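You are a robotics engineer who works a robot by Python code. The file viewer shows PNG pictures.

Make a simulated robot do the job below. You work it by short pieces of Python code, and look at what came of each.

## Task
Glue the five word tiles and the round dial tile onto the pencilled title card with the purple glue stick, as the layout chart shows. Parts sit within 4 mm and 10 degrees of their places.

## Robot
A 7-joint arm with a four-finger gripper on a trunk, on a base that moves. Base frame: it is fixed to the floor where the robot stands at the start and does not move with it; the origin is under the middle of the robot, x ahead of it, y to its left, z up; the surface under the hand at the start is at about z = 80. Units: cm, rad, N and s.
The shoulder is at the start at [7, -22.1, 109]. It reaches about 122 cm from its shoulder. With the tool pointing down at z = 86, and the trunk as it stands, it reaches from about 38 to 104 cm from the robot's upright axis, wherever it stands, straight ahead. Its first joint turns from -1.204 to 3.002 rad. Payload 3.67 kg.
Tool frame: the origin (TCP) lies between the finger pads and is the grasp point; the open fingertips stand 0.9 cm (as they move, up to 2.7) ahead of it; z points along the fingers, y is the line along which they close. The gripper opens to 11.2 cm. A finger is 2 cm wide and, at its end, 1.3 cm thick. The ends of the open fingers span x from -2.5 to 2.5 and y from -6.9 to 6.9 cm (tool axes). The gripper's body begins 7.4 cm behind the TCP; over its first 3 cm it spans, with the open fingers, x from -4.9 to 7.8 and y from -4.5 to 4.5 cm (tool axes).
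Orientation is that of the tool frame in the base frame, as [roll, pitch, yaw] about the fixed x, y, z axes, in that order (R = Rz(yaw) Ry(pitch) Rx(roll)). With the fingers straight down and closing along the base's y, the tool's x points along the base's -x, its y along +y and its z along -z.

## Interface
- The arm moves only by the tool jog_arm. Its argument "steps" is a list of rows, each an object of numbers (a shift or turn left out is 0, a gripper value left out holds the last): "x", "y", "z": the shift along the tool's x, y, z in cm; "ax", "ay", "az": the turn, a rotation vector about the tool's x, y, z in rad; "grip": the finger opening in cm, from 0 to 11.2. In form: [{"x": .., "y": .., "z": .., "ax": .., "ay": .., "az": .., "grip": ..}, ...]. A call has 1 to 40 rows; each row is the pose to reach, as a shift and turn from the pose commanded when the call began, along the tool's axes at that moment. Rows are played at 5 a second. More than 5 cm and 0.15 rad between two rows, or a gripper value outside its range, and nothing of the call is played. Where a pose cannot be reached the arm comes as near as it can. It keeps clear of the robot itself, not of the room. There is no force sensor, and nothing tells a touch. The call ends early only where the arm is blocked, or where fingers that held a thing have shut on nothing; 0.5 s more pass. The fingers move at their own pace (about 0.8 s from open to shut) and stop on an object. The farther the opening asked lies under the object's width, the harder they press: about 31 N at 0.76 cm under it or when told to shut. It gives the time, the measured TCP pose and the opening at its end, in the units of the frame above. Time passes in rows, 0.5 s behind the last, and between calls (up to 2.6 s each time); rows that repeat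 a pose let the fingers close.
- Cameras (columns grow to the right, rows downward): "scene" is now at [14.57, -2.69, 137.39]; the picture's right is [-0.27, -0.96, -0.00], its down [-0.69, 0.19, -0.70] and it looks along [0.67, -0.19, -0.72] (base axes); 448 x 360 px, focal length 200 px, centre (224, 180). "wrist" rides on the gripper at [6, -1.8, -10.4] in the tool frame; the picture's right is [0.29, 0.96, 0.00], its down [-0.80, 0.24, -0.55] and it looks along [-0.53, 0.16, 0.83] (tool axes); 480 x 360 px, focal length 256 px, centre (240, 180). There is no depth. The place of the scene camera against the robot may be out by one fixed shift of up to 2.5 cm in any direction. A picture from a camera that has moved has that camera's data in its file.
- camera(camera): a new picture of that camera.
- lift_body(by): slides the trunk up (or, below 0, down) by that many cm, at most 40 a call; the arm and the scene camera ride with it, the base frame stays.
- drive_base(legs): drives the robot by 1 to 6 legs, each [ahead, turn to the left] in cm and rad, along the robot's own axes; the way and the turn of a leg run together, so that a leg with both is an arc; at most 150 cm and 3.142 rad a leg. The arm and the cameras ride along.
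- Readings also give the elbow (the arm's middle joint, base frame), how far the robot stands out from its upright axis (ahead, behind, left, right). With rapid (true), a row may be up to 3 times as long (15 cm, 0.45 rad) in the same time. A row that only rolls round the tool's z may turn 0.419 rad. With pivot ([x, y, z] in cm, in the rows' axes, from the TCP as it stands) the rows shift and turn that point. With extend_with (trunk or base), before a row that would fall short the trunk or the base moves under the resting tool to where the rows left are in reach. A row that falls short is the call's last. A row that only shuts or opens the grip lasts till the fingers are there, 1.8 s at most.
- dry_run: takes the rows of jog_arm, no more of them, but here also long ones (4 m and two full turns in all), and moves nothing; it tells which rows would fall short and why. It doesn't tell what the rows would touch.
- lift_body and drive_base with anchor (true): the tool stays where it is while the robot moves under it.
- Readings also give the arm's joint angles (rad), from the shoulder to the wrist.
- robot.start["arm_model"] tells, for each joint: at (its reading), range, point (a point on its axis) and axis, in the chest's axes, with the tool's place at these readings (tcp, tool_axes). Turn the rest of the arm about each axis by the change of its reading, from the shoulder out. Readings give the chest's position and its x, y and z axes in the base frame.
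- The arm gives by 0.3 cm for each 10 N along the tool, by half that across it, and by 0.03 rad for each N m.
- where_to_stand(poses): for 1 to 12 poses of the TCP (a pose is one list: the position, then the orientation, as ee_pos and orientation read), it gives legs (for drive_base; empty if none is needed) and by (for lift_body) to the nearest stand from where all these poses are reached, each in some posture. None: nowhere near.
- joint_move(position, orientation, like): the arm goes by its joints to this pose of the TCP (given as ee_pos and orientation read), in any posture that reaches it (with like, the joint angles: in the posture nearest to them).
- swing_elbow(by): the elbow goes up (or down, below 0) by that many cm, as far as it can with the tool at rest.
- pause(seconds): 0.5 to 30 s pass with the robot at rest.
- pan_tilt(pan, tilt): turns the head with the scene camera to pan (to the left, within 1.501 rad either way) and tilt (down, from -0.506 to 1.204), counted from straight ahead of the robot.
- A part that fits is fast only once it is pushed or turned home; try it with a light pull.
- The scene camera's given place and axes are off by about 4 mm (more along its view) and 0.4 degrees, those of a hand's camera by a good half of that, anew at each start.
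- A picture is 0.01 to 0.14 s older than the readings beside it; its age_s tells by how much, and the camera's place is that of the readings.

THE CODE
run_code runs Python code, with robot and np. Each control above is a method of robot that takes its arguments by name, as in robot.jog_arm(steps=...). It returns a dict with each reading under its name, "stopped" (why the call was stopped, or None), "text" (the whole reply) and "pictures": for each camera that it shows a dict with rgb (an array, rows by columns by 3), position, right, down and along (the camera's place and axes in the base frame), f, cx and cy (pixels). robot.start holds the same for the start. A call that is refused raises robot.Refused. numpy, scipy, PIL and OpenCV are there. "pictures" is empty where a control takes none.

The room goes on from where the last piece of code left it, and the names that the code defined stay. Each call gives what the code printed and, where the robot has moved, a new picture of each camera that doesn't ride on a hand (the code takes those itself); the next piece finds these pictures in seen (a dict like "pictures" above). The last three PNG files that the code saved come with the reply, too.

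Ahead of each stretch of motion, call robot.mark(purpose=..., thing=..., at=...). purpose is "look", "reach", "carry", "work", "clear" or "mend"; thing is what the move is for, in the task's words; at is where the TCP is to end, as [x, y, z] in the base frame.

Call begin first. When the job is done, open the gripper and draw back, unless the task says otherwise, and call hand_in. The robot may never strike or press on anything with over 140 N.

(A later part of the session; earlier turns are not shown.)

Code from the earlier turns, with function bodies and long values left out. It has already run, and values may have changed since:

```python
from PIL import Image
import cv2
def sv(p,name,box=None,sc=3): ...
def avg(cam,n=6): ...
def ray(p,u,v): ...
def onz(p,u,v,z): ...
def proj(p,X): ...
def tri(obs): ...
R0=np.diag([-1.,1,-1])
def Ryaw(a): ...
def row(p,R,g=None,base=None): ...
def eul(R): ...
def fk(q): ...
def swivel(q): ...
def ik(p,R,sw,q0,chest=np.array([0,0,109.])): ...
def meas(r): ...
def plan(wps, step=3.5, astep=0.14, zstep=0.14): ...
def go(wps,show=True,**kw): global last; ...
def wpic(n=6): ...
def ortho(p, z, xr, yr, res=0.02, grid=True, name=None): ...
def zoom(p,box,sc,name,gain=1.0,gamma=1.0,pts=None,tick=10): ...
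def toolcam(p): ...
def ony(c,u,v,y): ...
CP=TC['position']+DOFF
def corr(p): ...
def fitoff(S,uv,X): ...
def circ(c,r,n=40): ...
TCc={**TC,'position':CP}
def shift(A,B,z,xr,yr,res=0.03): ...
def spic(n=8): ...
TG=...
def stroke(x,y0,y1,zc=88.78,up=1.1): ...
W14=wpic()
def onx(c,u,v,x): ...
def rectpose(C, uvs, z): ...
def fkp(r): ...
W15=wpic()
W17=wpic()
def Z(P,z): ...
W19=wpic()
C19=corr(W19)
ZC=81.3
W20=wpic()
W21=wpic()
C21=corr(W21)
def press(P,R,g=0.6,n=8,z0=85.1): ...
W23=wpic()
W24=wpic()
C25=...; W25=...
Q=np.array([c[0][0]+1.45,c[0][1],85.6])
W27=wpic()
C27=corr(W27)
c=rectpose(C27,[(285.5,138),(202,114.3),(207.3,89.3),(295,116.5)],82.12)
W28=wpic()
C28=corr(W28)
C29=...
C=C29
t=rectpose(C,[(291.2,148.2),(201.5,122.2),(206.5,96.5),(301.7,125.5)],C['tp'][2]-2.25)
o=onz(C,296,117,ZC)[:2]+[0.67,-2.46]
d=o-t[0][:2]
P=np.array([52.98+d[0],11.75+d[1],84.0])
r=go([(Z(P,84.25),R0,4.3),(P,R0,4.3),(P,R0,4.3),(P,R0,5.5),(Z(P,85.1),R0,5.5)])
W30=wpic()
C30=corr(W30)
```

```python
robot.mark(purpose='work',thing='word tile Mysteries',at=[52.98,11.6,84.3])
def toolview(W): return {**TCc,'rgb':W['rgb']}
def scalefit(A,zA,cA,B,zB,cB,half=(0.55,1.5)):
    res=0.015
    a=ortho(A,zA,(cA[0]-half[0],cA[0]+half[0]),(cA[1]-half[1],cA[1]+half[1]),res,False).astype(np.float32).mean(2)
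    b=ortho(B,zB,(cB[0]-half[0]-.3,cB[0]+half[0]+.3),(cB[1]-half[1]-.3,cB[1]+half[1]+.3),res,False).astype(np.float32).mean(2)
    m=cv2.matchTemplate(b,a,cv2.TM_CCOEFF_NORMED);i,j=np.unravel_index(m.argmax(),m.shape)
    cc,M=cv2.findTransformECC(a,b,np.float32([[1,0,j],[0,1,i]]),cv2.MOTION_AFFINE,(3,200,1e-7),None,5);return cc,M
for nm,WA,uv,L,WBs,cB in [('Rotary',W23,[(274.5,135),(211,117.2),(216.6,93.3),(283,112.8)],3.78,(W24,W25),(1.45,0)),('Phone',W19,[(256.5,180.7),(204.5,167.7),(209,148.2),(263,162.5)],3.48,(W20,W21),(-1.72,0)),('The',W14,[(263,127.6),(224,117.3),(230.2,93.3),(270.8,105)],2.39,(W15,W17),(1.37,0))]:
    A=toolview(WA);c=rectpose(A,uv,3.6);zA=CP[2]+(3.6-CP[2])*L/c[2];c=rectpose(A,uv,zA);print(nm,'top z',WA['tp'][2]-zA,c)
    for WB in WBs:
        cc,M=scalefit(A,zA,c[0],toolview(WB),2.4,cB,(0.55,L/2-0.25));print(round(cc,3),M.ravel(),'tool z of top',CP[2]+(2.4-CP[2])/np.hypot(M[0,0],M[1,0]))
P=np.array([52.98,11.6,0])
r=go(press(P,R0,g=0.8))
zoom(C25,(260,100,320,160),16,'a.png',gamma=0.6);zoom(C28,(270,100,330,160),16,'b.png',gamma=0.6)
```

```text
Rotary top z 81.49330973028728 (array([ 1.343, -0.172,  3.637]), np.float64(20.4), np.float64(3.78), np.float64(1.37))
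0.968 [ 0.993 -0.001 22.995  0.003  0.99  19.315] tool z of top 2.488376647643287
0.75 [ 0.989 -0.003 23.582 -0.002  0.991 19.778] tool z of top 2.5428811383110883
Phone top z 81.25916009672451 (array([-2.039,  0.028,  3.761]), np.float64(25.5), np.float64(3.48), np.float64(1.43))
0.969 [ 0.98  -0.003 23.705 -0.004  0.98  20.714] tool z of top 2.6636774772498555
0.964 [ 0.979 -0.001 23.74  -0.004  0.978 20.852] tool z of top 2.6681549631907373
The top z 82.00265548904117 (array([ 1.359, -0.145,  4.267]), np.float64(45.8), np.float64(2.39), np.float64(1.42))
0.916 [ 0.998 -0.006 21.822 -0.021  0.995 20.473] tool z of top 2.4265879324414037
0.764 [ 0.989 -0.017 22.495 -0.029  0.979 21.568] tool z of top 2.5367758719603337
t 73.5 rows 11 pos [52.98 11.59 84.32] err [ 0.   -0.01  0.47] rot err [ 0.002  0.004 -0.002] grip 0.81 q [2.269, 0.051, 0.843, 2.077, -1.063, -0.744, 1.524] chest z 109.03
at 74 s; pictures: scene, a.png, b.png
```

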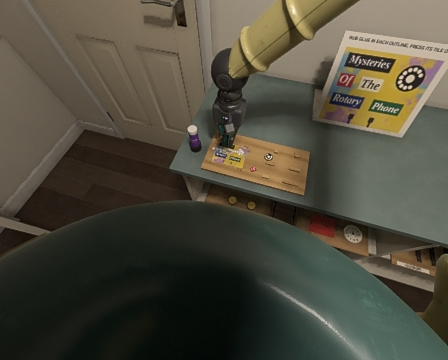

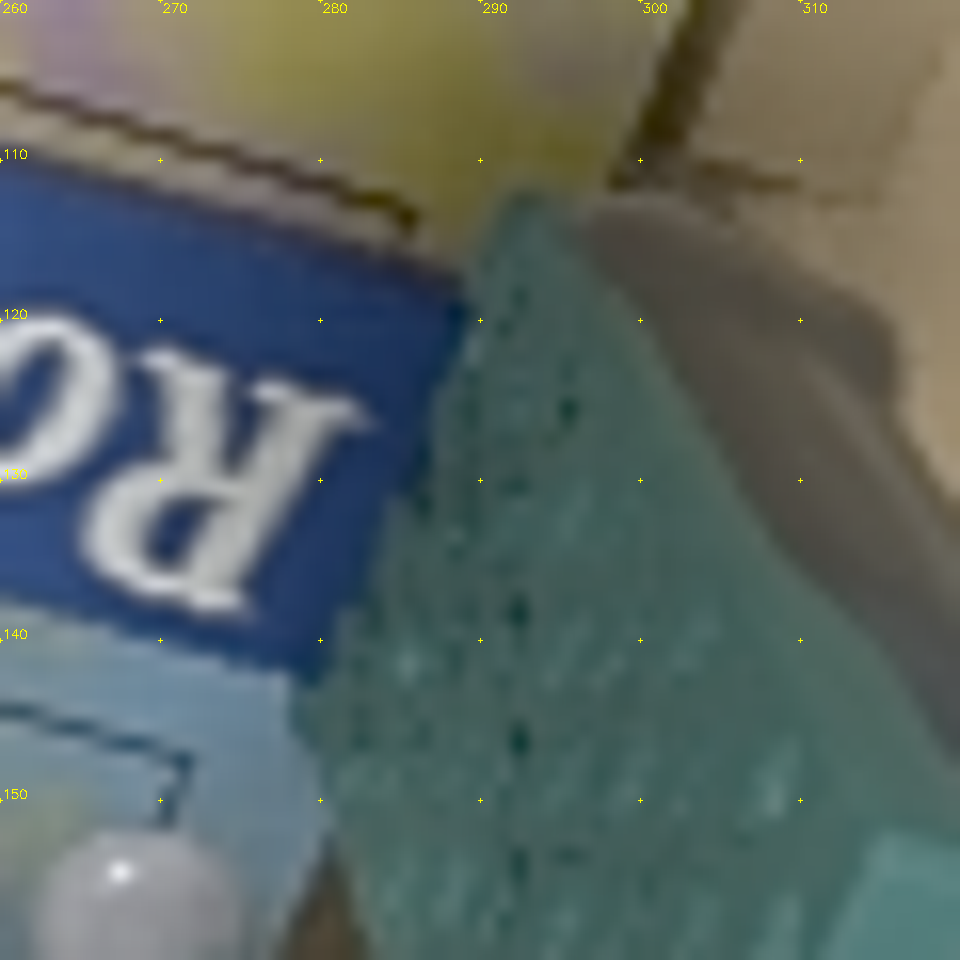

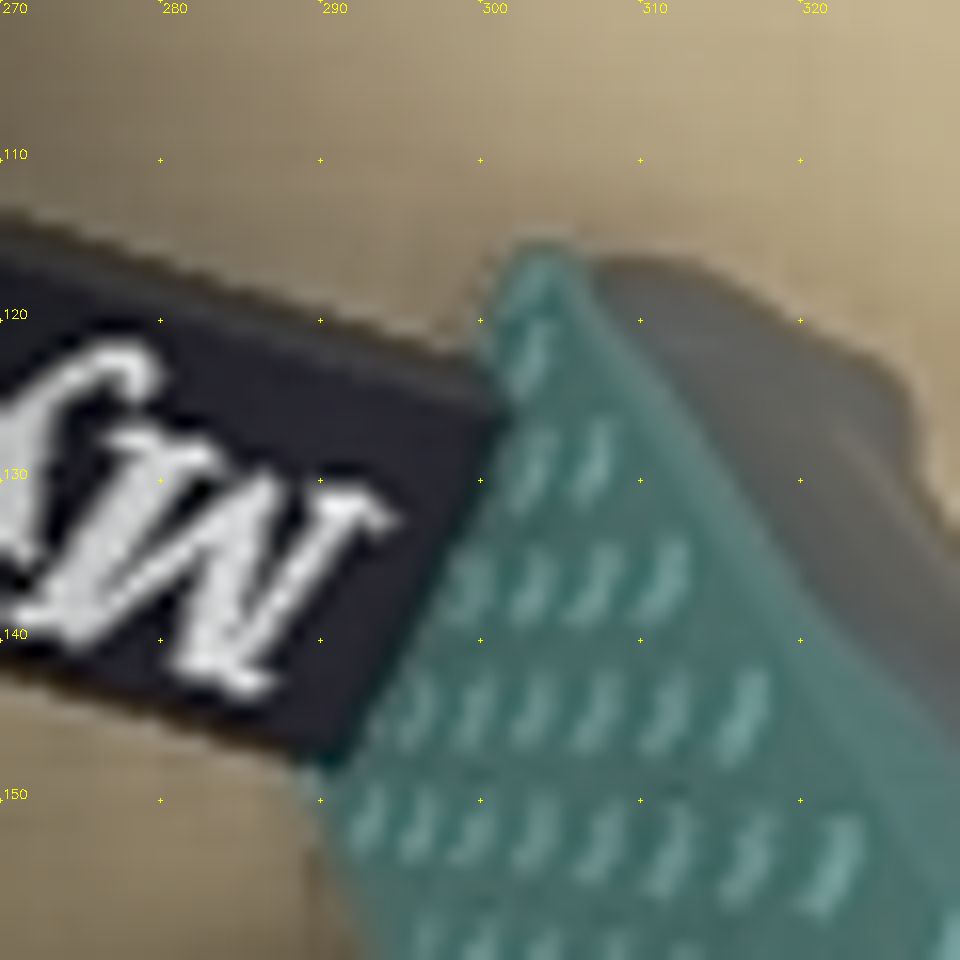

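```python
def wv(deg): a=np.radians(deg);return np.array([np.cos(a),np.sin(a),0]),np.array([-np.sin(a),np.cos(a),0])
def RY(deg): return Ryaw(np.radians(deg))
D=np.array([51.03,-2.27,0]);DT=np.array([*TG['dial'],0]);O=np.array([45.27,1.37,0]);OT=np.array([*TG['Of'],0])
seq=[(Z(P,86),R0),(Z(D+2.1*wv(-30)[0],86),RY(-30)),(Z(D+2.1*wv(-30)[0],83.9),RY(-30)),(Z(D+2.1*wv(-30)[0],86),RY(-30)),(Z(DT+2.1*wv(-117.5)[0],85.5),RY(-117.5)),(Z(DT+2.1*wv(-117.5)[0],83.9),RY(-117.5)),(Z(DT+2.1*wv(-117.5)[0],86),RY(-117.5)),(Z(O+1.2*wv(-52)[0],86),RY(-52)),(Z(O+1.2*wv(-52)[0],83.9),RY(-52)),(Z(OT+1.2*wv(-90)[0],86),RY(-90)),(Z(OT+1.2*wv(-90)[0],83.9),RY(-90))]
print(robot.dry_run(steps=[row(*s) for s in seq])['text']);print(last['text'])
q=np.array(last['joint angles']);print(swivel(q))
for sw in (0.6,0.4,0.2,0.1,0): 
    print(sw,ik(seq[5][0],seq[5][1],sw,q+[0,0,0,0,0,0,1.4]),ik(seq[10][0],seq[10][1],sw,q+[0,0,0,0,0,0,1.4]))
qq=ik(seq[5][0],seq[5][1],0.1,q+[0,0,0,0,0,0,1.4])[0];print(swivel(qq),fk(qq)[2][3])
```

```text
every row is in reach
time: 73.5
ee_pos: [52.98, 11.59, 84.32]
orientation: [3.14, -0.004, 3.14]
grip_width: 0.81
joint angles: [2.269, 0.051, 0.843, 2.077, -1.063, -0.744, 1.524]
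elbow: [48.34, -22.05, 140.75]
joints allow a turn about the tool's z of: [1.92, -4.712]
trunk travel left (down, up): [-53.8, 30.2]
robot x, y, heading: [0.02, -0.09, -0.002]
stands out: [59.7, 28.0, 30.0, 31.6]
chest position: [0.02, -0.02, 109.03]
chest axes: [[1.0, 0.0, 0.0005], [0.0, 1.0, 0.0004], [-0.0005, -0.0004, 1.0]]
head pan, tilt: [0.3, 1.101]
0.6359231111897735
0.6 (array([ 2.56 , -0.178,  0.547,  2.228, -0.428, -0.364,  3.002]), np.float64(0.2828172495363501)) (array([ 2.408, -0.094,  0.755,  2.134, -0.862, -0.56 ,  3.002]), np.float64(0.1819748041266326))
0.4 (array([ 2.565, -0.185,  0.545,  2.229, -0.422, -0.359,  3.002]), np.float64(0.15925213762327967)) (array([ 2.421, -0.108,  0.747,  2.137, -0.851, -0.544,  3.002]), np.float64(5.003749163271214e-10))
0.2 (array([ 2.569, -0.193,  0.544,  2.231, -0.417, -0.354,  3.002]), np.float64(0.036601542888668126)) (array([ 2.531, -0.237,  0.659,  2.137, -0.497, -0.429,  2.698]), np.float64(2.1327120599319204e-14))
0.1 (array([ 2.589, -0.225,  0.527,  2.231, -0.304, -0.34 ,  2.9  ]), np.float64(2.1242019816272086e-11)) (array([ 2.584, -0.304,  0.619,  2.137, -0.262, -0.396,  2.488]), np.float64(7.754110767268242e-15))
0 (array([ 2.632, -0.301,  0.488,  2.231, -0.   , -0.326,  2.618]), np.float64(2.9588146933602994e-14)) (array([ 2.634, -0.374,  0.582,  2.137, -0.   , -0.384,  2.251]), np.float64(3.331756873840526e-14))
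0.10000000002824144 [36.076 -8.705 41.144]
at 74 s; pictures: scene
```

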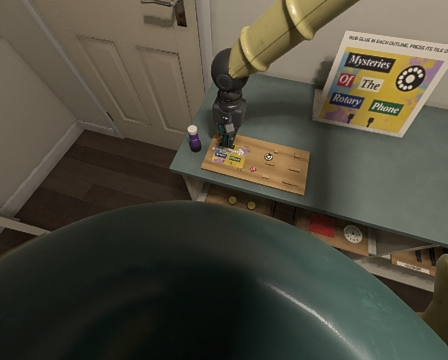

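```python
th=-30.5;Ra=RY(th);w_,c_=wv(th)
Q=Z(D+2.08*w_+0.05*c_,84.95)
robot.mark(purpose='reach',thing='round dial tile',at=[Q[0],Q[1],83.9])
r=go([(Z(P,85.0),R0,None),((52.95,9.8,86.1),RY(-6),3.1),(Z(Q,85.8),Ra,3.1,3.3),(Q,Ra,3.1)])
W31=wpic();C31=corr(W31);zoom(C31,(0,0,480,270),3,'a.png',gamma=0.7,tick=40);print(C31['tp'])
def foot(tp,R,g,z):
    out=[]
    for xs in ((0.5,2.5),(-2.5,-0.5)):
        for s in (1,-1):
            pts=np.array([tp+R@np.array([x,s*y,2.65]) for x,y in ((xs[0],g/2),(xs[1],g/2),(xs[1],g/2+1.3),(xs[0],g/2+1.3))]);pts[:,2]=z;out.append(pts)
    return out
def ofoot(C,z,xr,yr,name,res=0.01):
    im=ortho({**C,'rgb':255*(C['rgb']/255)**0.7},z,xr,yr,res)
    for f in foot(C['tp'],C['tR'],C['g'],z): cv2.polylines(im,[np.round(np.stack([(yr[1]-f[:,1])/res,(xr[1]-f[:,0])/res],1)).astype(np.int32)],True,(255,0,0),1,cv2.LINE_AA)
    Image.fromarray(im).save(name)
ofoot(C31,81.5,(47,57),(-8,2),'b.png');ofoot(C31,81.8,(47,57),(-8,2),'c.png')
```

```text
t 75.5 rows 7 pos [52.9  -3.32 84.74] err [ 0.052 -0.037 -0.21 ] rot err [-0.003 -0.003  0.002] grip 3.15 q [2.419, 0.199, 0.597, 2.257, -1.066, -0.602, 1.878] chest z 109.03
[52.83  -3.273 84.819]
at 76 s; pictures: scene, a.png, b.png, c.png
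```

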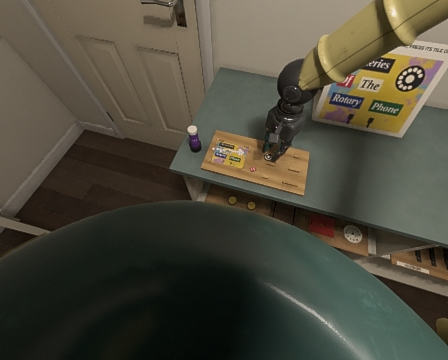

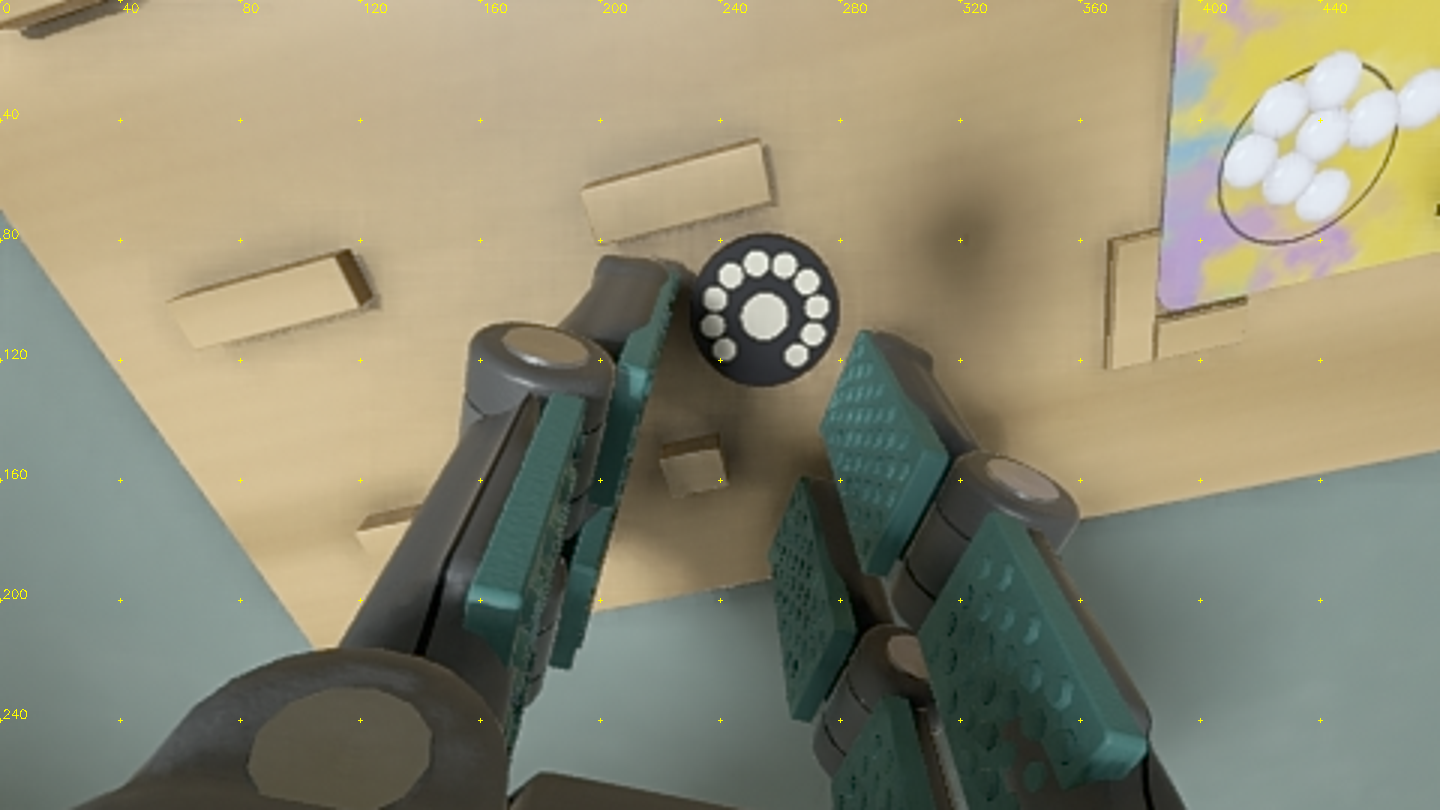

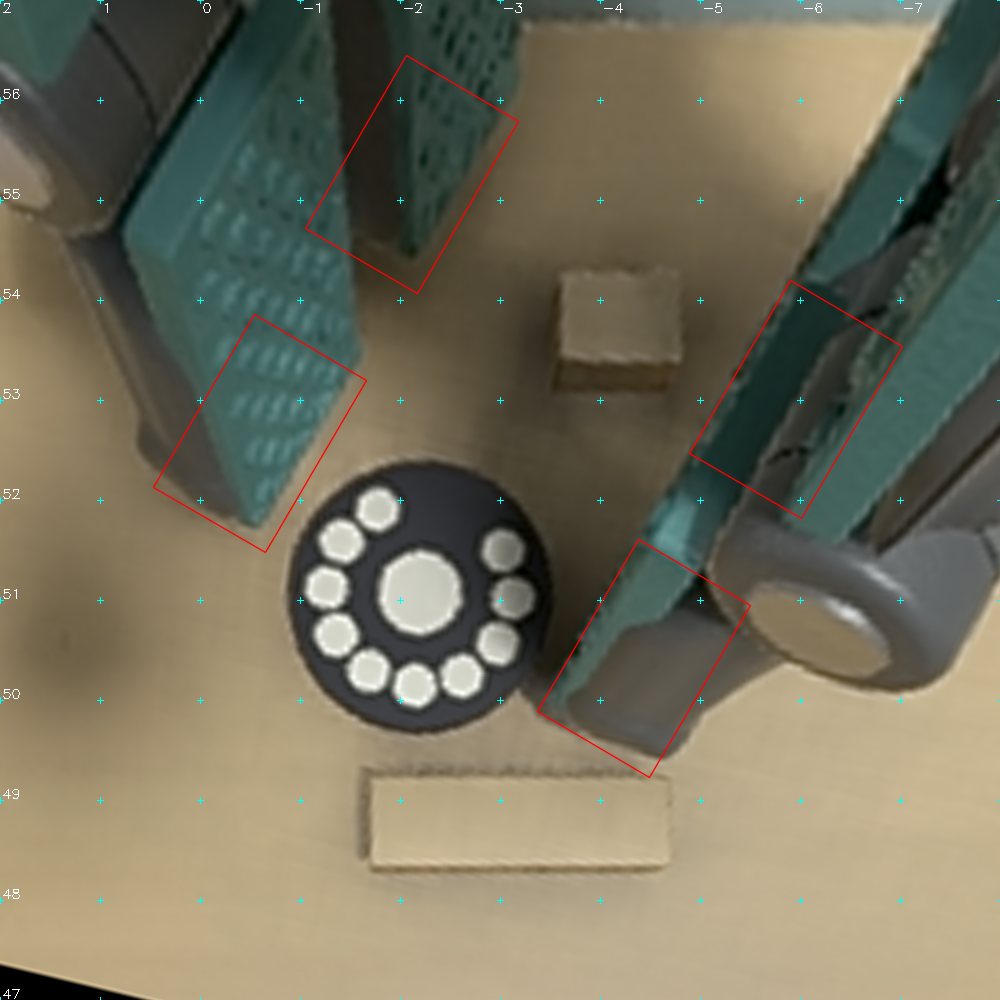

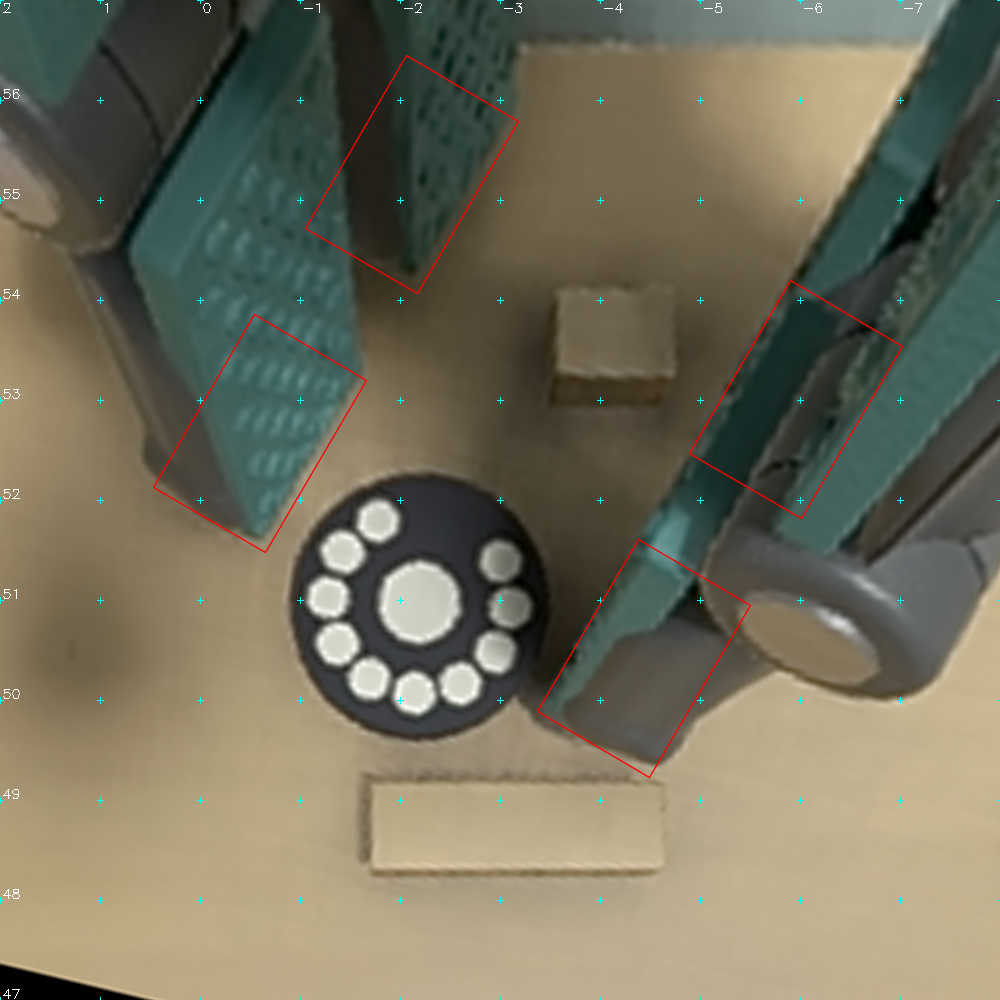

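```python
P=Z(Q+0.08*c_+0.04*w_,83.8)
r=go([(Z(P,84.8),Ra,3.1),(Z(P,84.25),Ra,3.1),(P,Ra,3.1)])
W32=wpic();C32=corr(W32);ofoot(C32,81.5,(47,57),(-8,2),'a.png');print(C32['tp'])
if C32['tp'][2]<84.15:
    r=go([(P,Ra,2.0)])
    W33=wpic();C33=corr(W33);ofoot(C33,81.5,(47,57),(-8,2),'b.png');print(C33['tp'])
```

```text
t 76.4 rows 3 pos [52.97 -3.24 83.99] err [ 0.047 -0.006  0.19 ] rot err [-0.002 -0.001  0.002] grip 3.15 q [2.407, 0.183, 0.585, 2.251, -1.077, -0.581, 1.887] chest z 109.05
[52.928 -3.156 83.945]
t 77.0 rows 1 pos [52.97 -3.26 83.98] err [ 0.047 -0.026  0.18 ] rot err [ 0.    -0.001  0.002] grip 2.69 q [2.407, 0.185, 0.585, 2.251, -1.073, -0.583, 1.883] chest z 109.03
[52.93  -3.201 83.974]
at 77 s; pictures: scene, a.png, b.png
```

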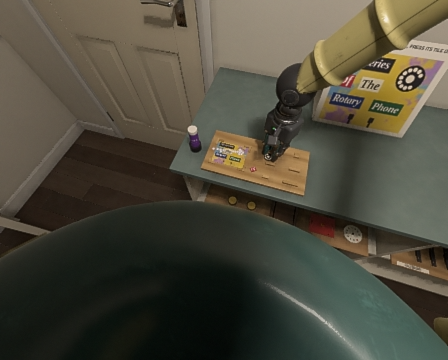

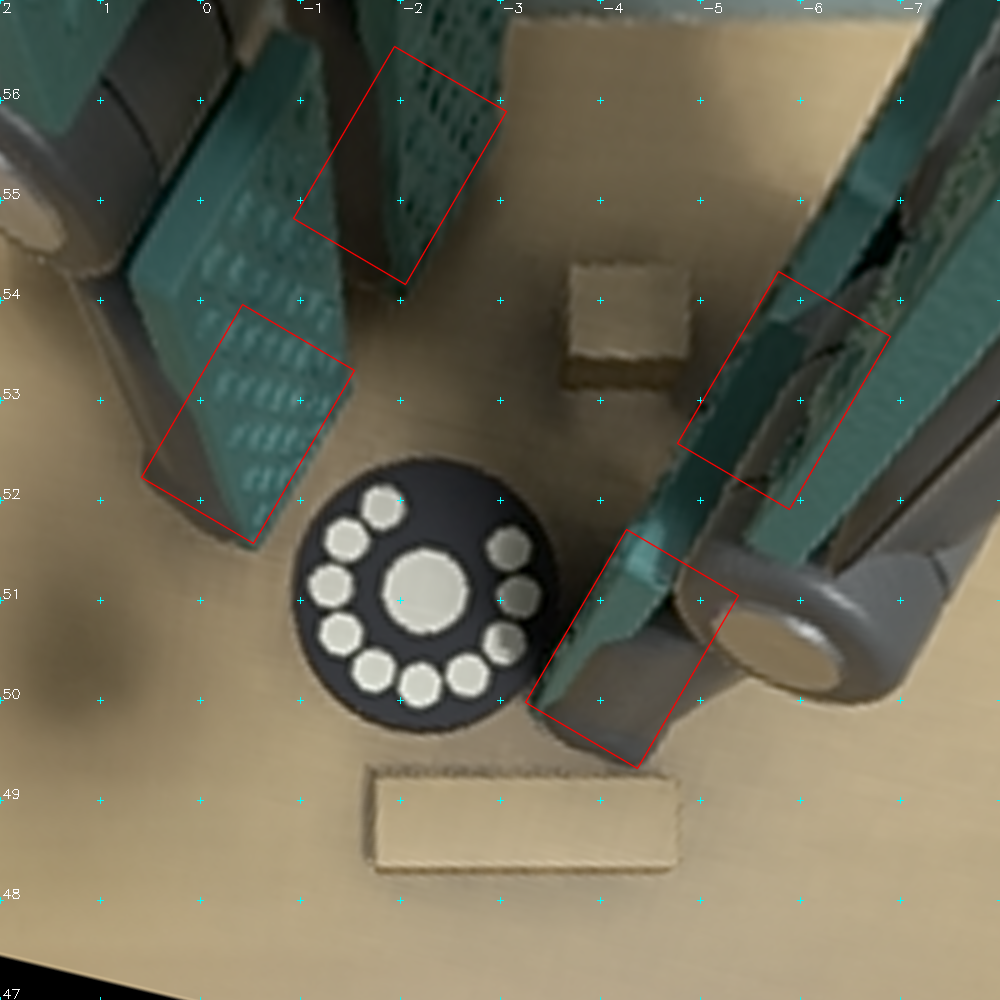

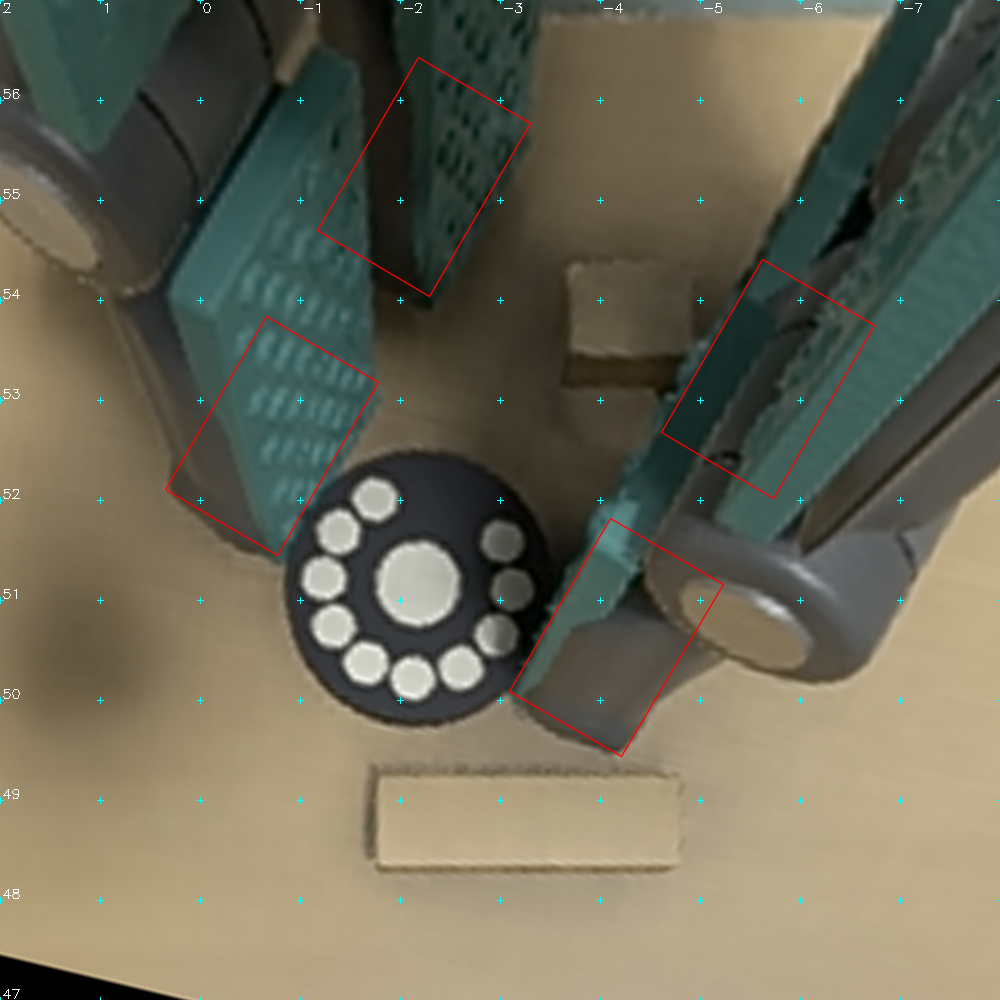

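```python
th2=-118.0;Rb=RY(th2);w2,c2=wv(th2)
DT=np.array([50.64,6.85,0]);Q=Z(DT+2.03*w2,84.95)
robot.mark(purpose='carry',thing='round dial tile',at=[Q[0],Q[1],84.25])
wp=[(Z(P,84.5),Ra,2.0),(Z(P,85.3),Ra,2.0),(Z(Q,85.5),Rb,2.0,2.5),(Q,Rb,2.0)]
dr=robot.dry_run(steps=plan(wp,astep=0.125)[0]);print(dr['text'])
if not dr['would fall short']:
    r=go(wp,astep=0.125);print(r['text'])
    W34=wpic();C34=corr(W34);zoom(C34,(0,0,480,270),3,'a.png',gamma=0.7,tick=40);ofoot(C34,ZC,(45,55),(1,12),'b.png');ofoot(C34,C34['tp'][2]-2.48,(45,55),(1,12),'c.png');print(C34['tp'])
```

```text
every row is in reach
Traceback (most recent call last):
  File "code49", line 7, in <module>
    if not dr['would fall short']:
           ~~^^^^^^^^^^^^^^^^^^^^
KeyError: 'would fall short'
at 77 s; pictures: scene
```

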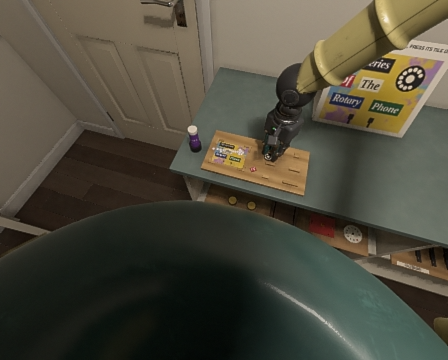

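```python
r=go(wp,astep=0.125);print(r['text'])
W34=wpic();C34=corr(W34);zoom(C34,(0,0,480,270),3,'a.png',gamma=0.7,tick=40);ofoot(C34,ZC,(45,55),(1,12),'b.png');ofoot(C34,C34['tp'][2]-2.48,(45,55),(1,12),'c.png');print(C34['tp'])
```

```text
t 80.7 rows 16 pos [49.78  5.03 85.06] err [ 0.093 -0.028  0.11 ] rot err [0.001 0.001 0.002] grip 2.69 q [2.621, -0.237, 0.52, 2.231, -0.197, -0.354, 2.806] chest z 108.83
time: 80.7
ee_pos: [49.78, 5.03, 85.06]
orientation: [-3.14, 0.0, 1.084]
grip_width: 2.69
joint angles: [2.621, -0.237, 0.52, 2.231, -0.197, -0.354, 2.806]
elbow: [34.58, -7.77, 150.76]
joints allow a turn about the tool's z of: [0.0, -6.283]
trunk travel left (down, up): [-53.8, 30.2]
robot x, y, heading: [0.02, -0.09, -0.002]
stands out: [56.6, 28.0, 30.0, 30.2]
chest position: [-0.06, -0.03, 108.83]
chest axes: [[1.0, 0.0, -0.0001], [0.0, 1.0, 0.0], [0.0001, 0.0, 1.0]]
head pan, tilt: [0.3, 1.101]
[49.773  5.102 84.979]
at 81 s; pictures: scene, a.png, b.png, c.png
```

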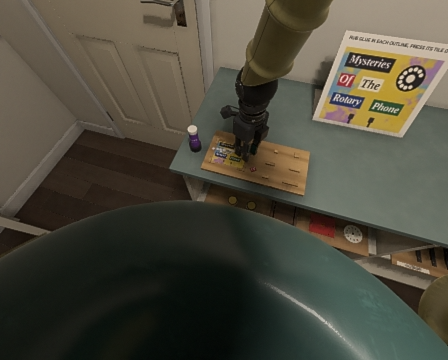

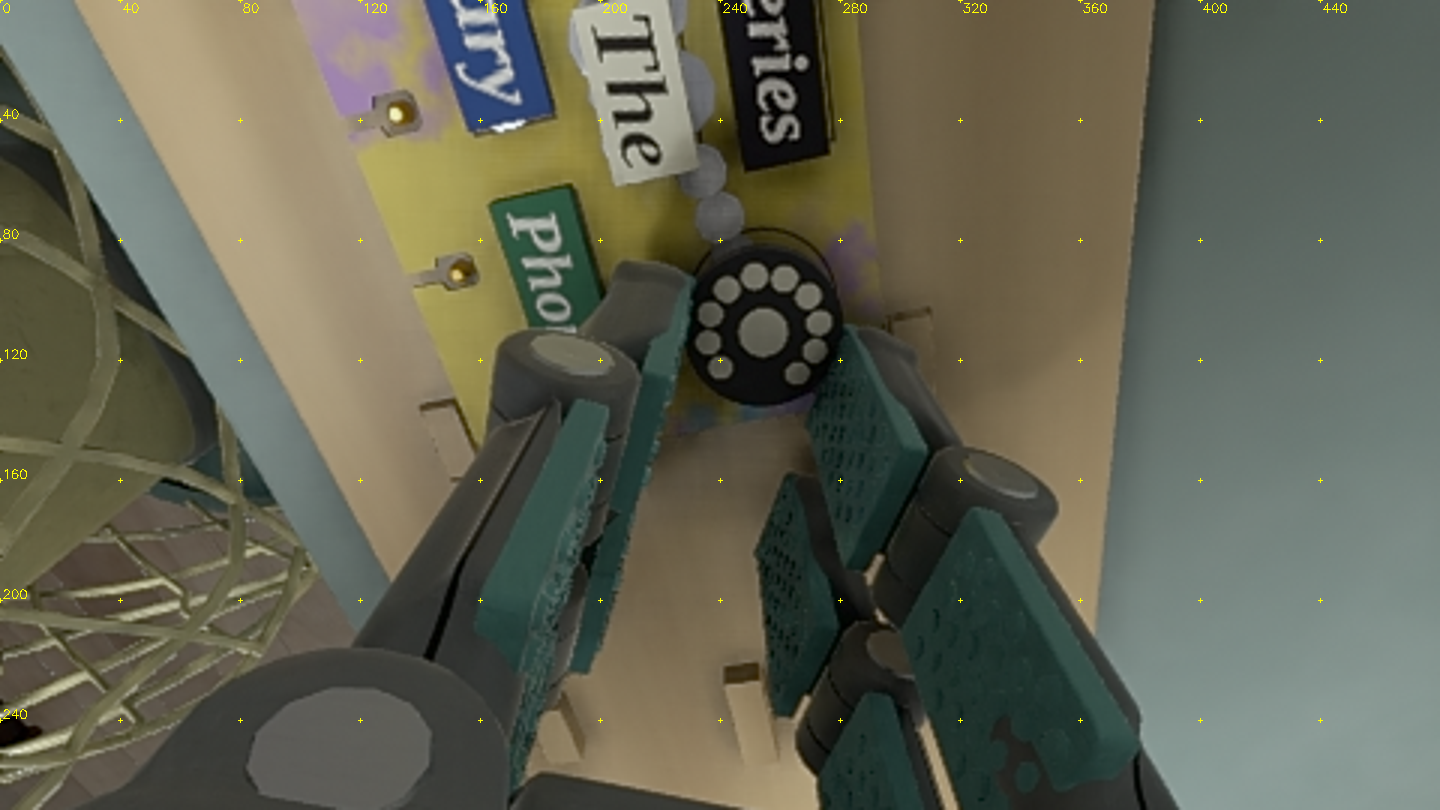

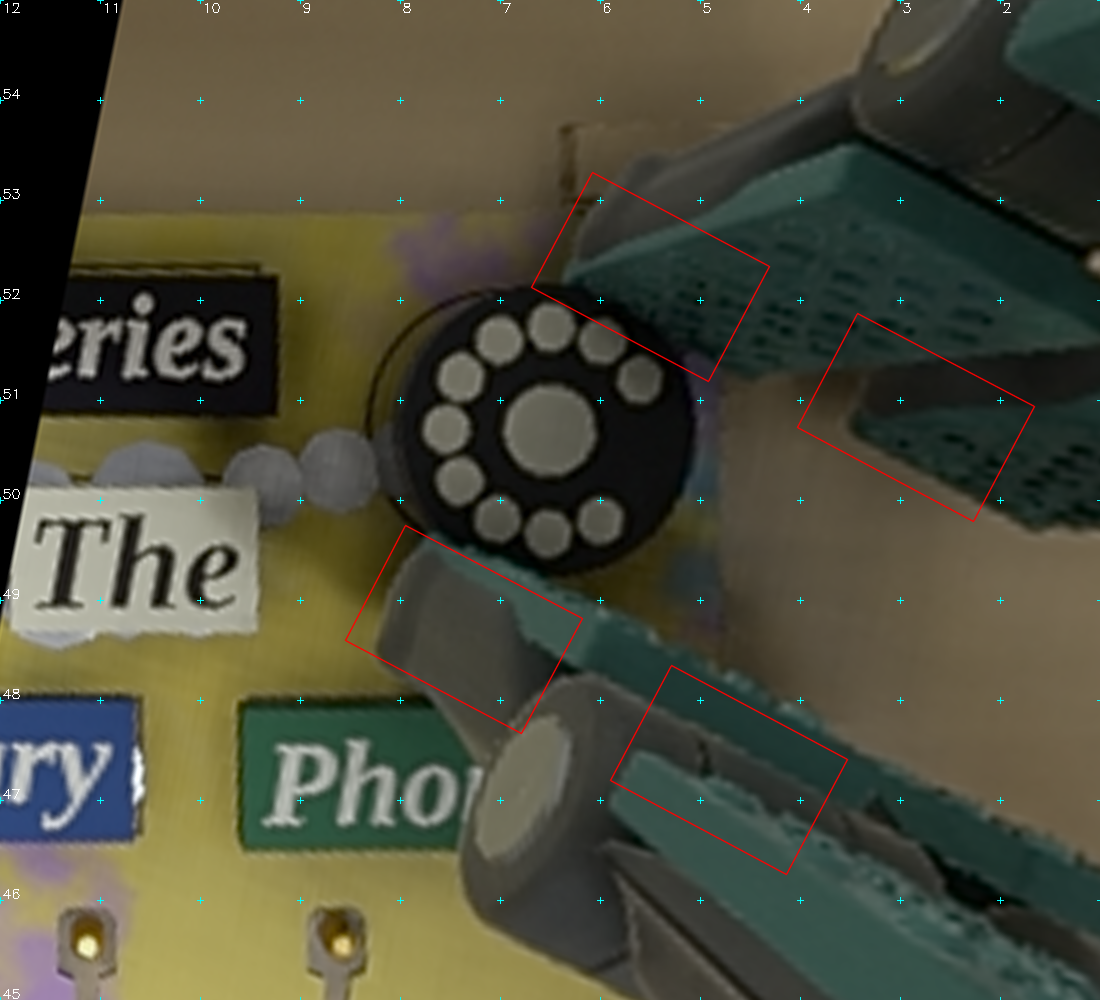

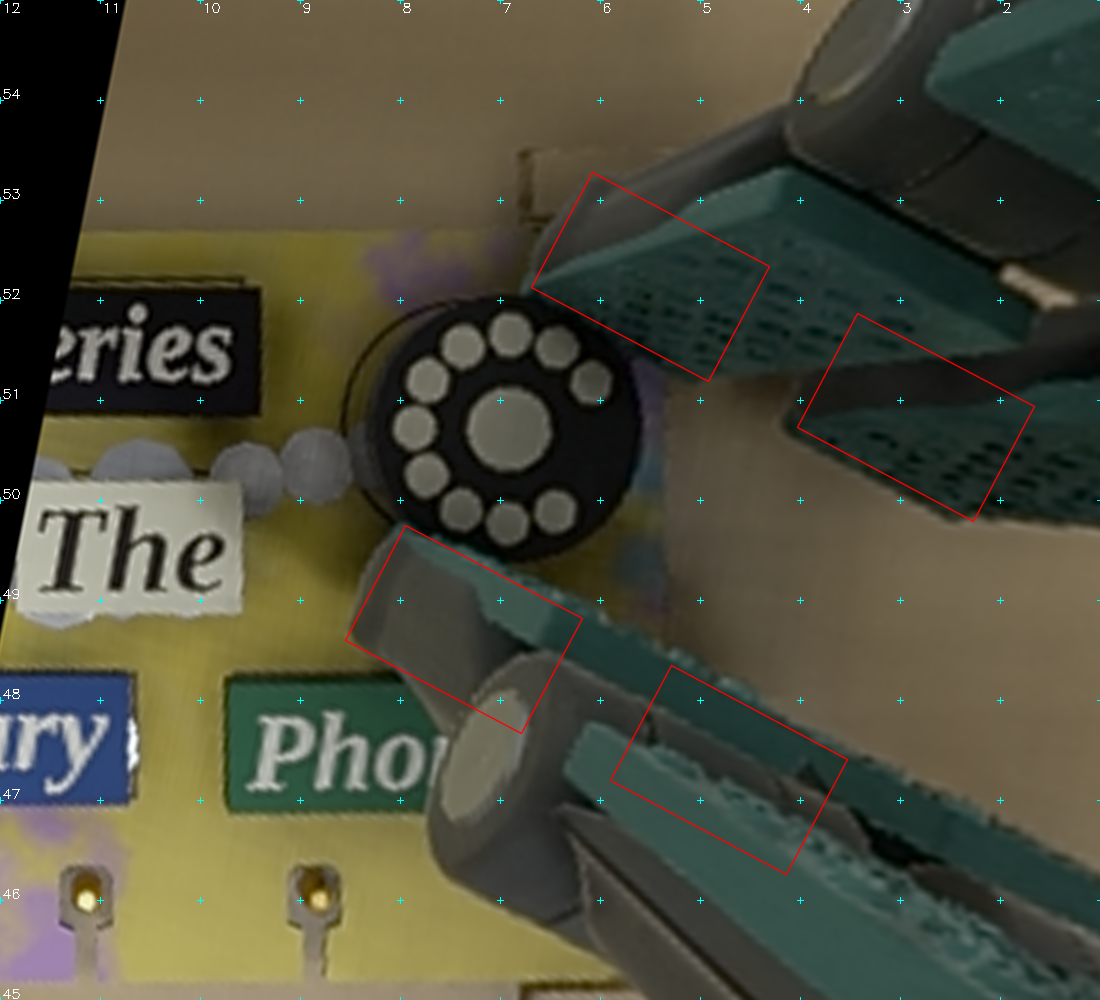

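```python
P=Z(Q+[0.07,0.08,0],84.25)
r=go([(Z(P,84.5),Rb,2.0),(P,Rb,2.0),(P,Rb,2.0),(P,Rb,3.15),(Z(P,85.1),Rb,3.15)])
W35=wpic();C35=corr(W35);ofoot(C35,81.6,(45,55),(1,12),'b.png');print(C35['tp'])
```

```text
t 82.2 rows 5 pos [49.73  5.18 85.22] err [-0.027  0.042  0.12 ] rot err [ 0.001 -0.001  0.005] grip 3.15 q [2.616, -0.227, 0.527, 2.231, -0.232, -0.358, 2.838] chest z 108.95
[49.721  5.205 85.241]
at 82 s; pictures: scene, b.png
```

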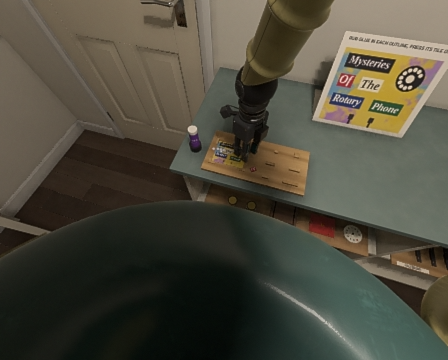

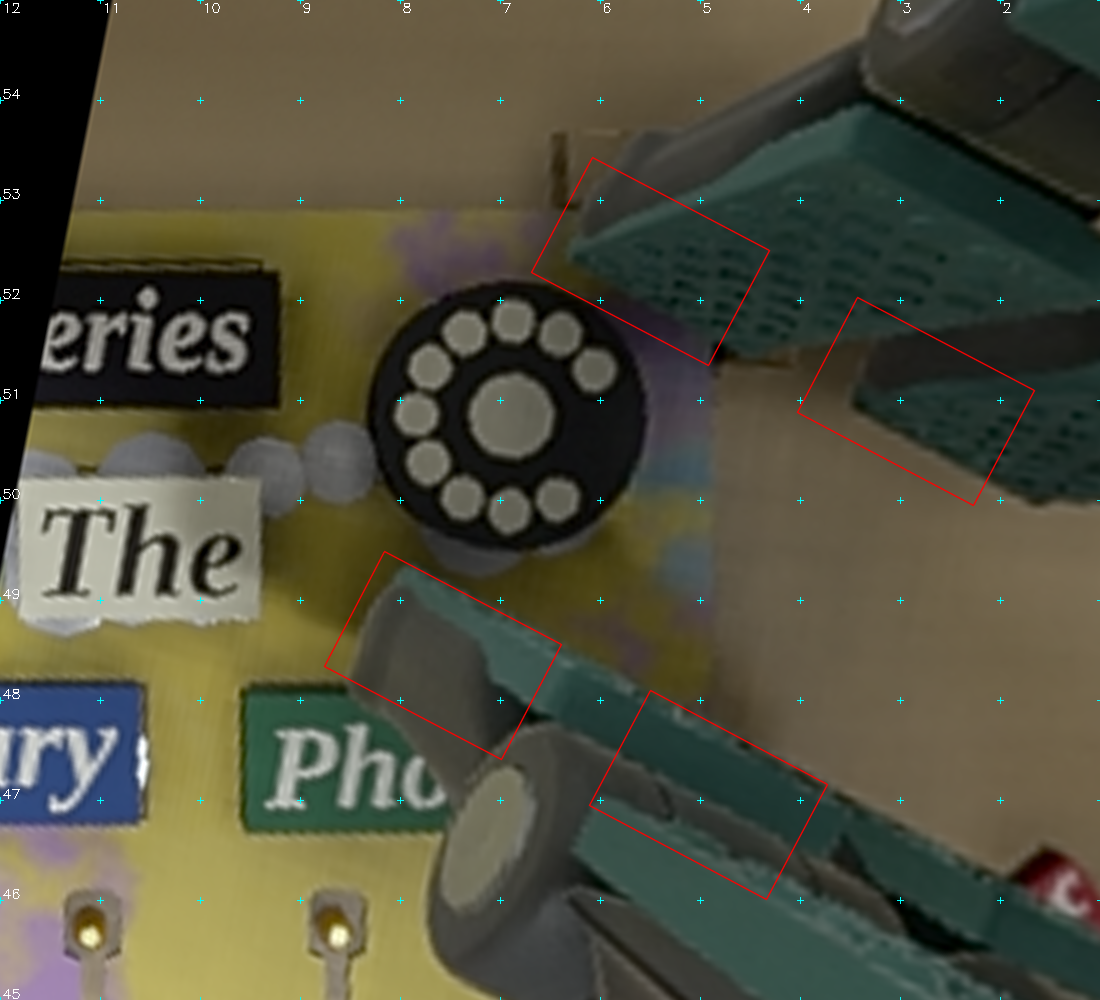

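```python
Rb=RY(-112);P=np.array([50.78,6.9,0])+1.55*wv(-112)[0]
robot.mark(purpose='work',thing='round dial tile',at=[P[0],P[1],84.3])
r=go(press(P,Rb))
th=-51.6;Ra=RY(th);w_,c_=wv(th);O=np.array([45.32,1.4,0]);Q=Z(O+1.4*w_,85.0)
robot.mark(purpose='reach',thing='word tile Of',at=[Q[0],Q[1],83.95])
r=go([(Z(P,85.2),Rb,None),(Z(Q,85.7),Ra,2.0),(Q,Ra,2.0)])
W36=wpic();C36=corr(W36);zoom(C36,(0,0,480,270),3,'a.png',gamma=0.7,tick=40);ofoot(C36,81.5,(41,51),(-4.5,6.5),'b.png');print(C36['tp'])
```

```text
t 84.5 rows 11 pos [50.22  5.42 84.3 ] err [ 0.021 -0.043  0.45 ] rot err [ 0.007 -0.    -0.001] grip 0.55 q [2.592, -0.227, 0.525, 2.217, -0.269, -0.347, 2.77] chest z 108.96
t 87.0 rows 10 pos [46.2   0.18 84.91] err [ 0.01  -0.123 -0.09 ] rot err [-0.004 -0.005  0.001] grip 1.98 q [2.574, -0.054, 0.562, 2.356, -0.778, -0.365, 2.154] chest z 109.07
[46.208  0.295 84.966]
at 87 s; pictures: scene, a.png, b.png
```

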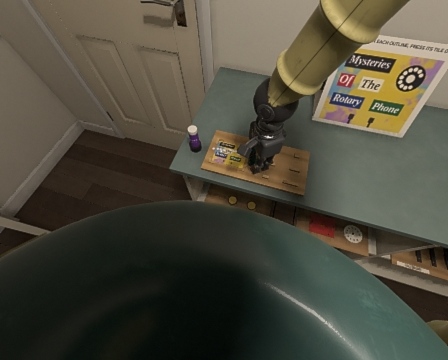

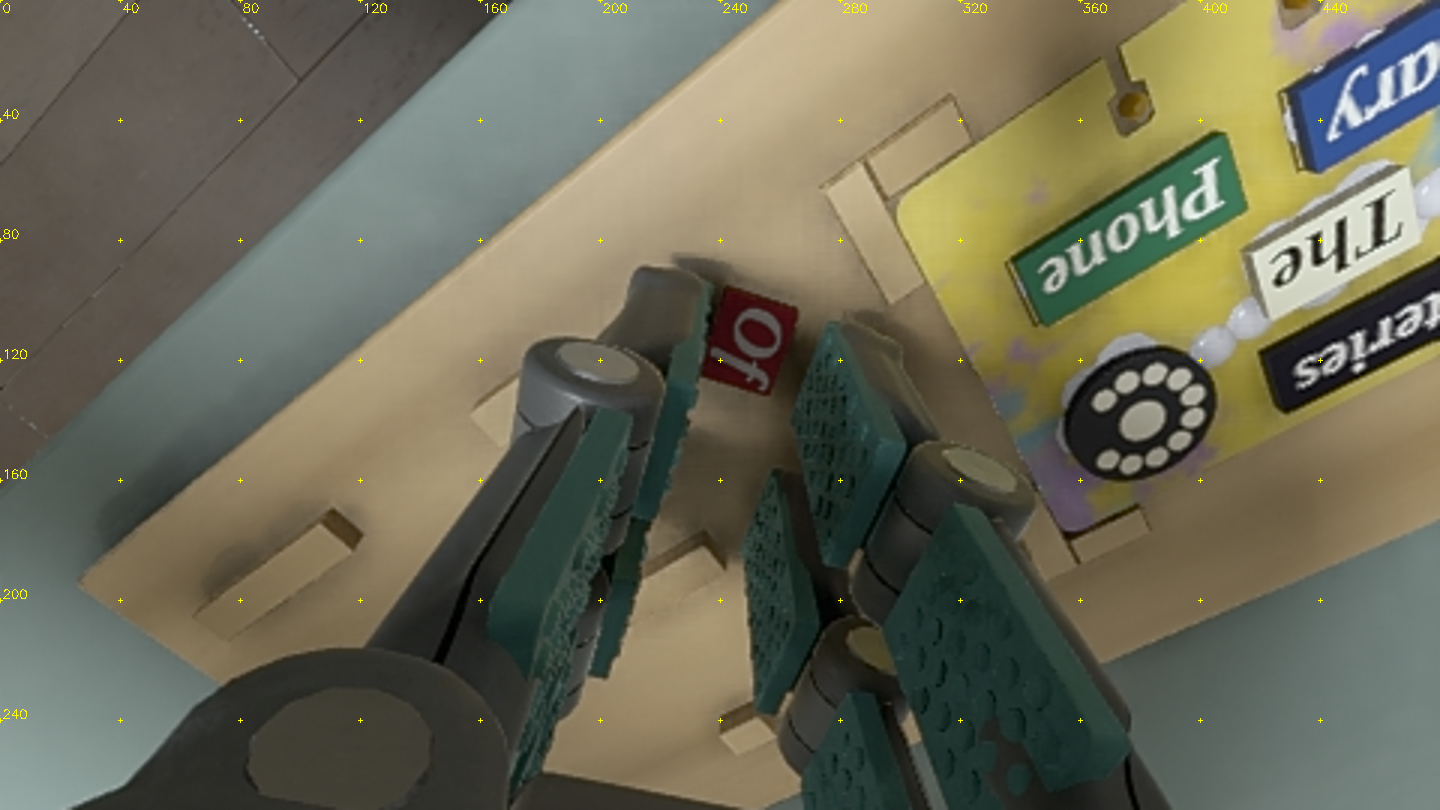

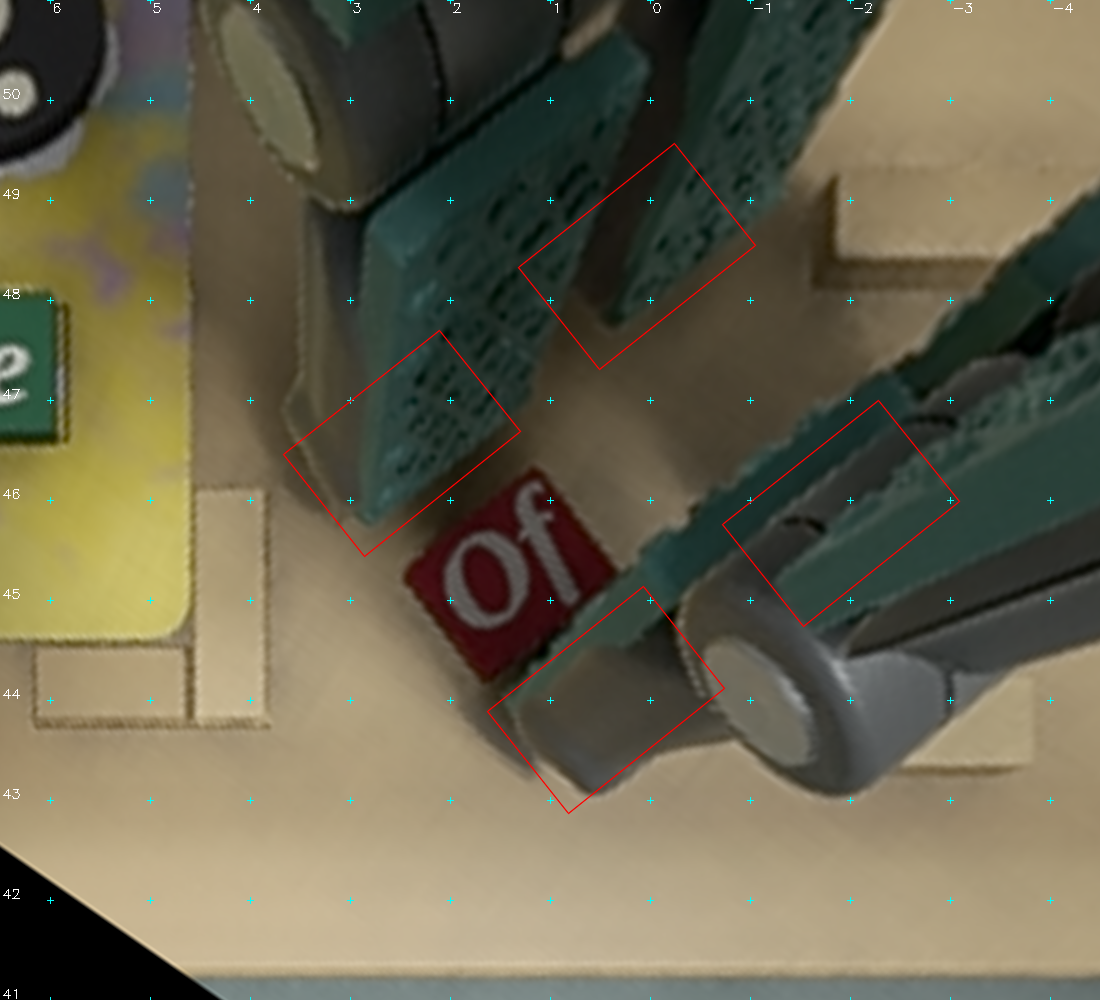

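```python
P=Z(Q-0.05*c_,83.85)
r=go([(Z(P,84.3),Ra,2.0),(P,Ra,2.0),(P,Ra,2.0),(P,Ra,0.7)])
W37=wpic();C37=corr(W37);ofoot(C37,81.5,(41,51),(-4.5,6.5),'a.png',0.013);print(C37['tp'])
if 1.2<r['grip_width']<1.6:
    Rb=RY(-90);Q=np.array([49.45,11.95,85.0])
    robot.mark(purpose='carry',thing='word tile Of',at=[Q[0],Q[1],84.3])
    r=go([(Z(P,84.5),Ra,0.7),(Z(P,85.3),Ra,0.7),(Z(Q,85.6),Rb,0.7,2.1),(Q,Rb,0.7)])
    W38=wpic();C38=corr(W38);ofoot(C38,ZC,(44.5,54.5),(7,18),'b.png');ofoot(C38,C38['tp'][2]-2.5,(44.5,54.5),(7,18),'c.png');print(C38['tp'])
```

```text
t 88.3 rows 4 pos [46.22  0.23 83.99] err [ 0.07  -0.042  0.14 ] rot err [ 0.    -0.003 -0.   ] grip 1.39 q [2.56, -0.079, 0.546, 2.356, -0.782, -0.333, 2.157] chest z 109.06
[46.206  0.371 83.974]
t 90.6 rows 9 pos [49.39 11.98 84.89] err [-0.06  0.03 -0.11] rot err [0.005 0.004 0.003] grip 1.39 q [2.555, -0.232, 0.654, 2.142, -0.436, -0.436, 2.639] chest z 109.05
[49.402 12.033 84.903]
at 91 s; pictures: scene, a.png, b.png, c.png
```

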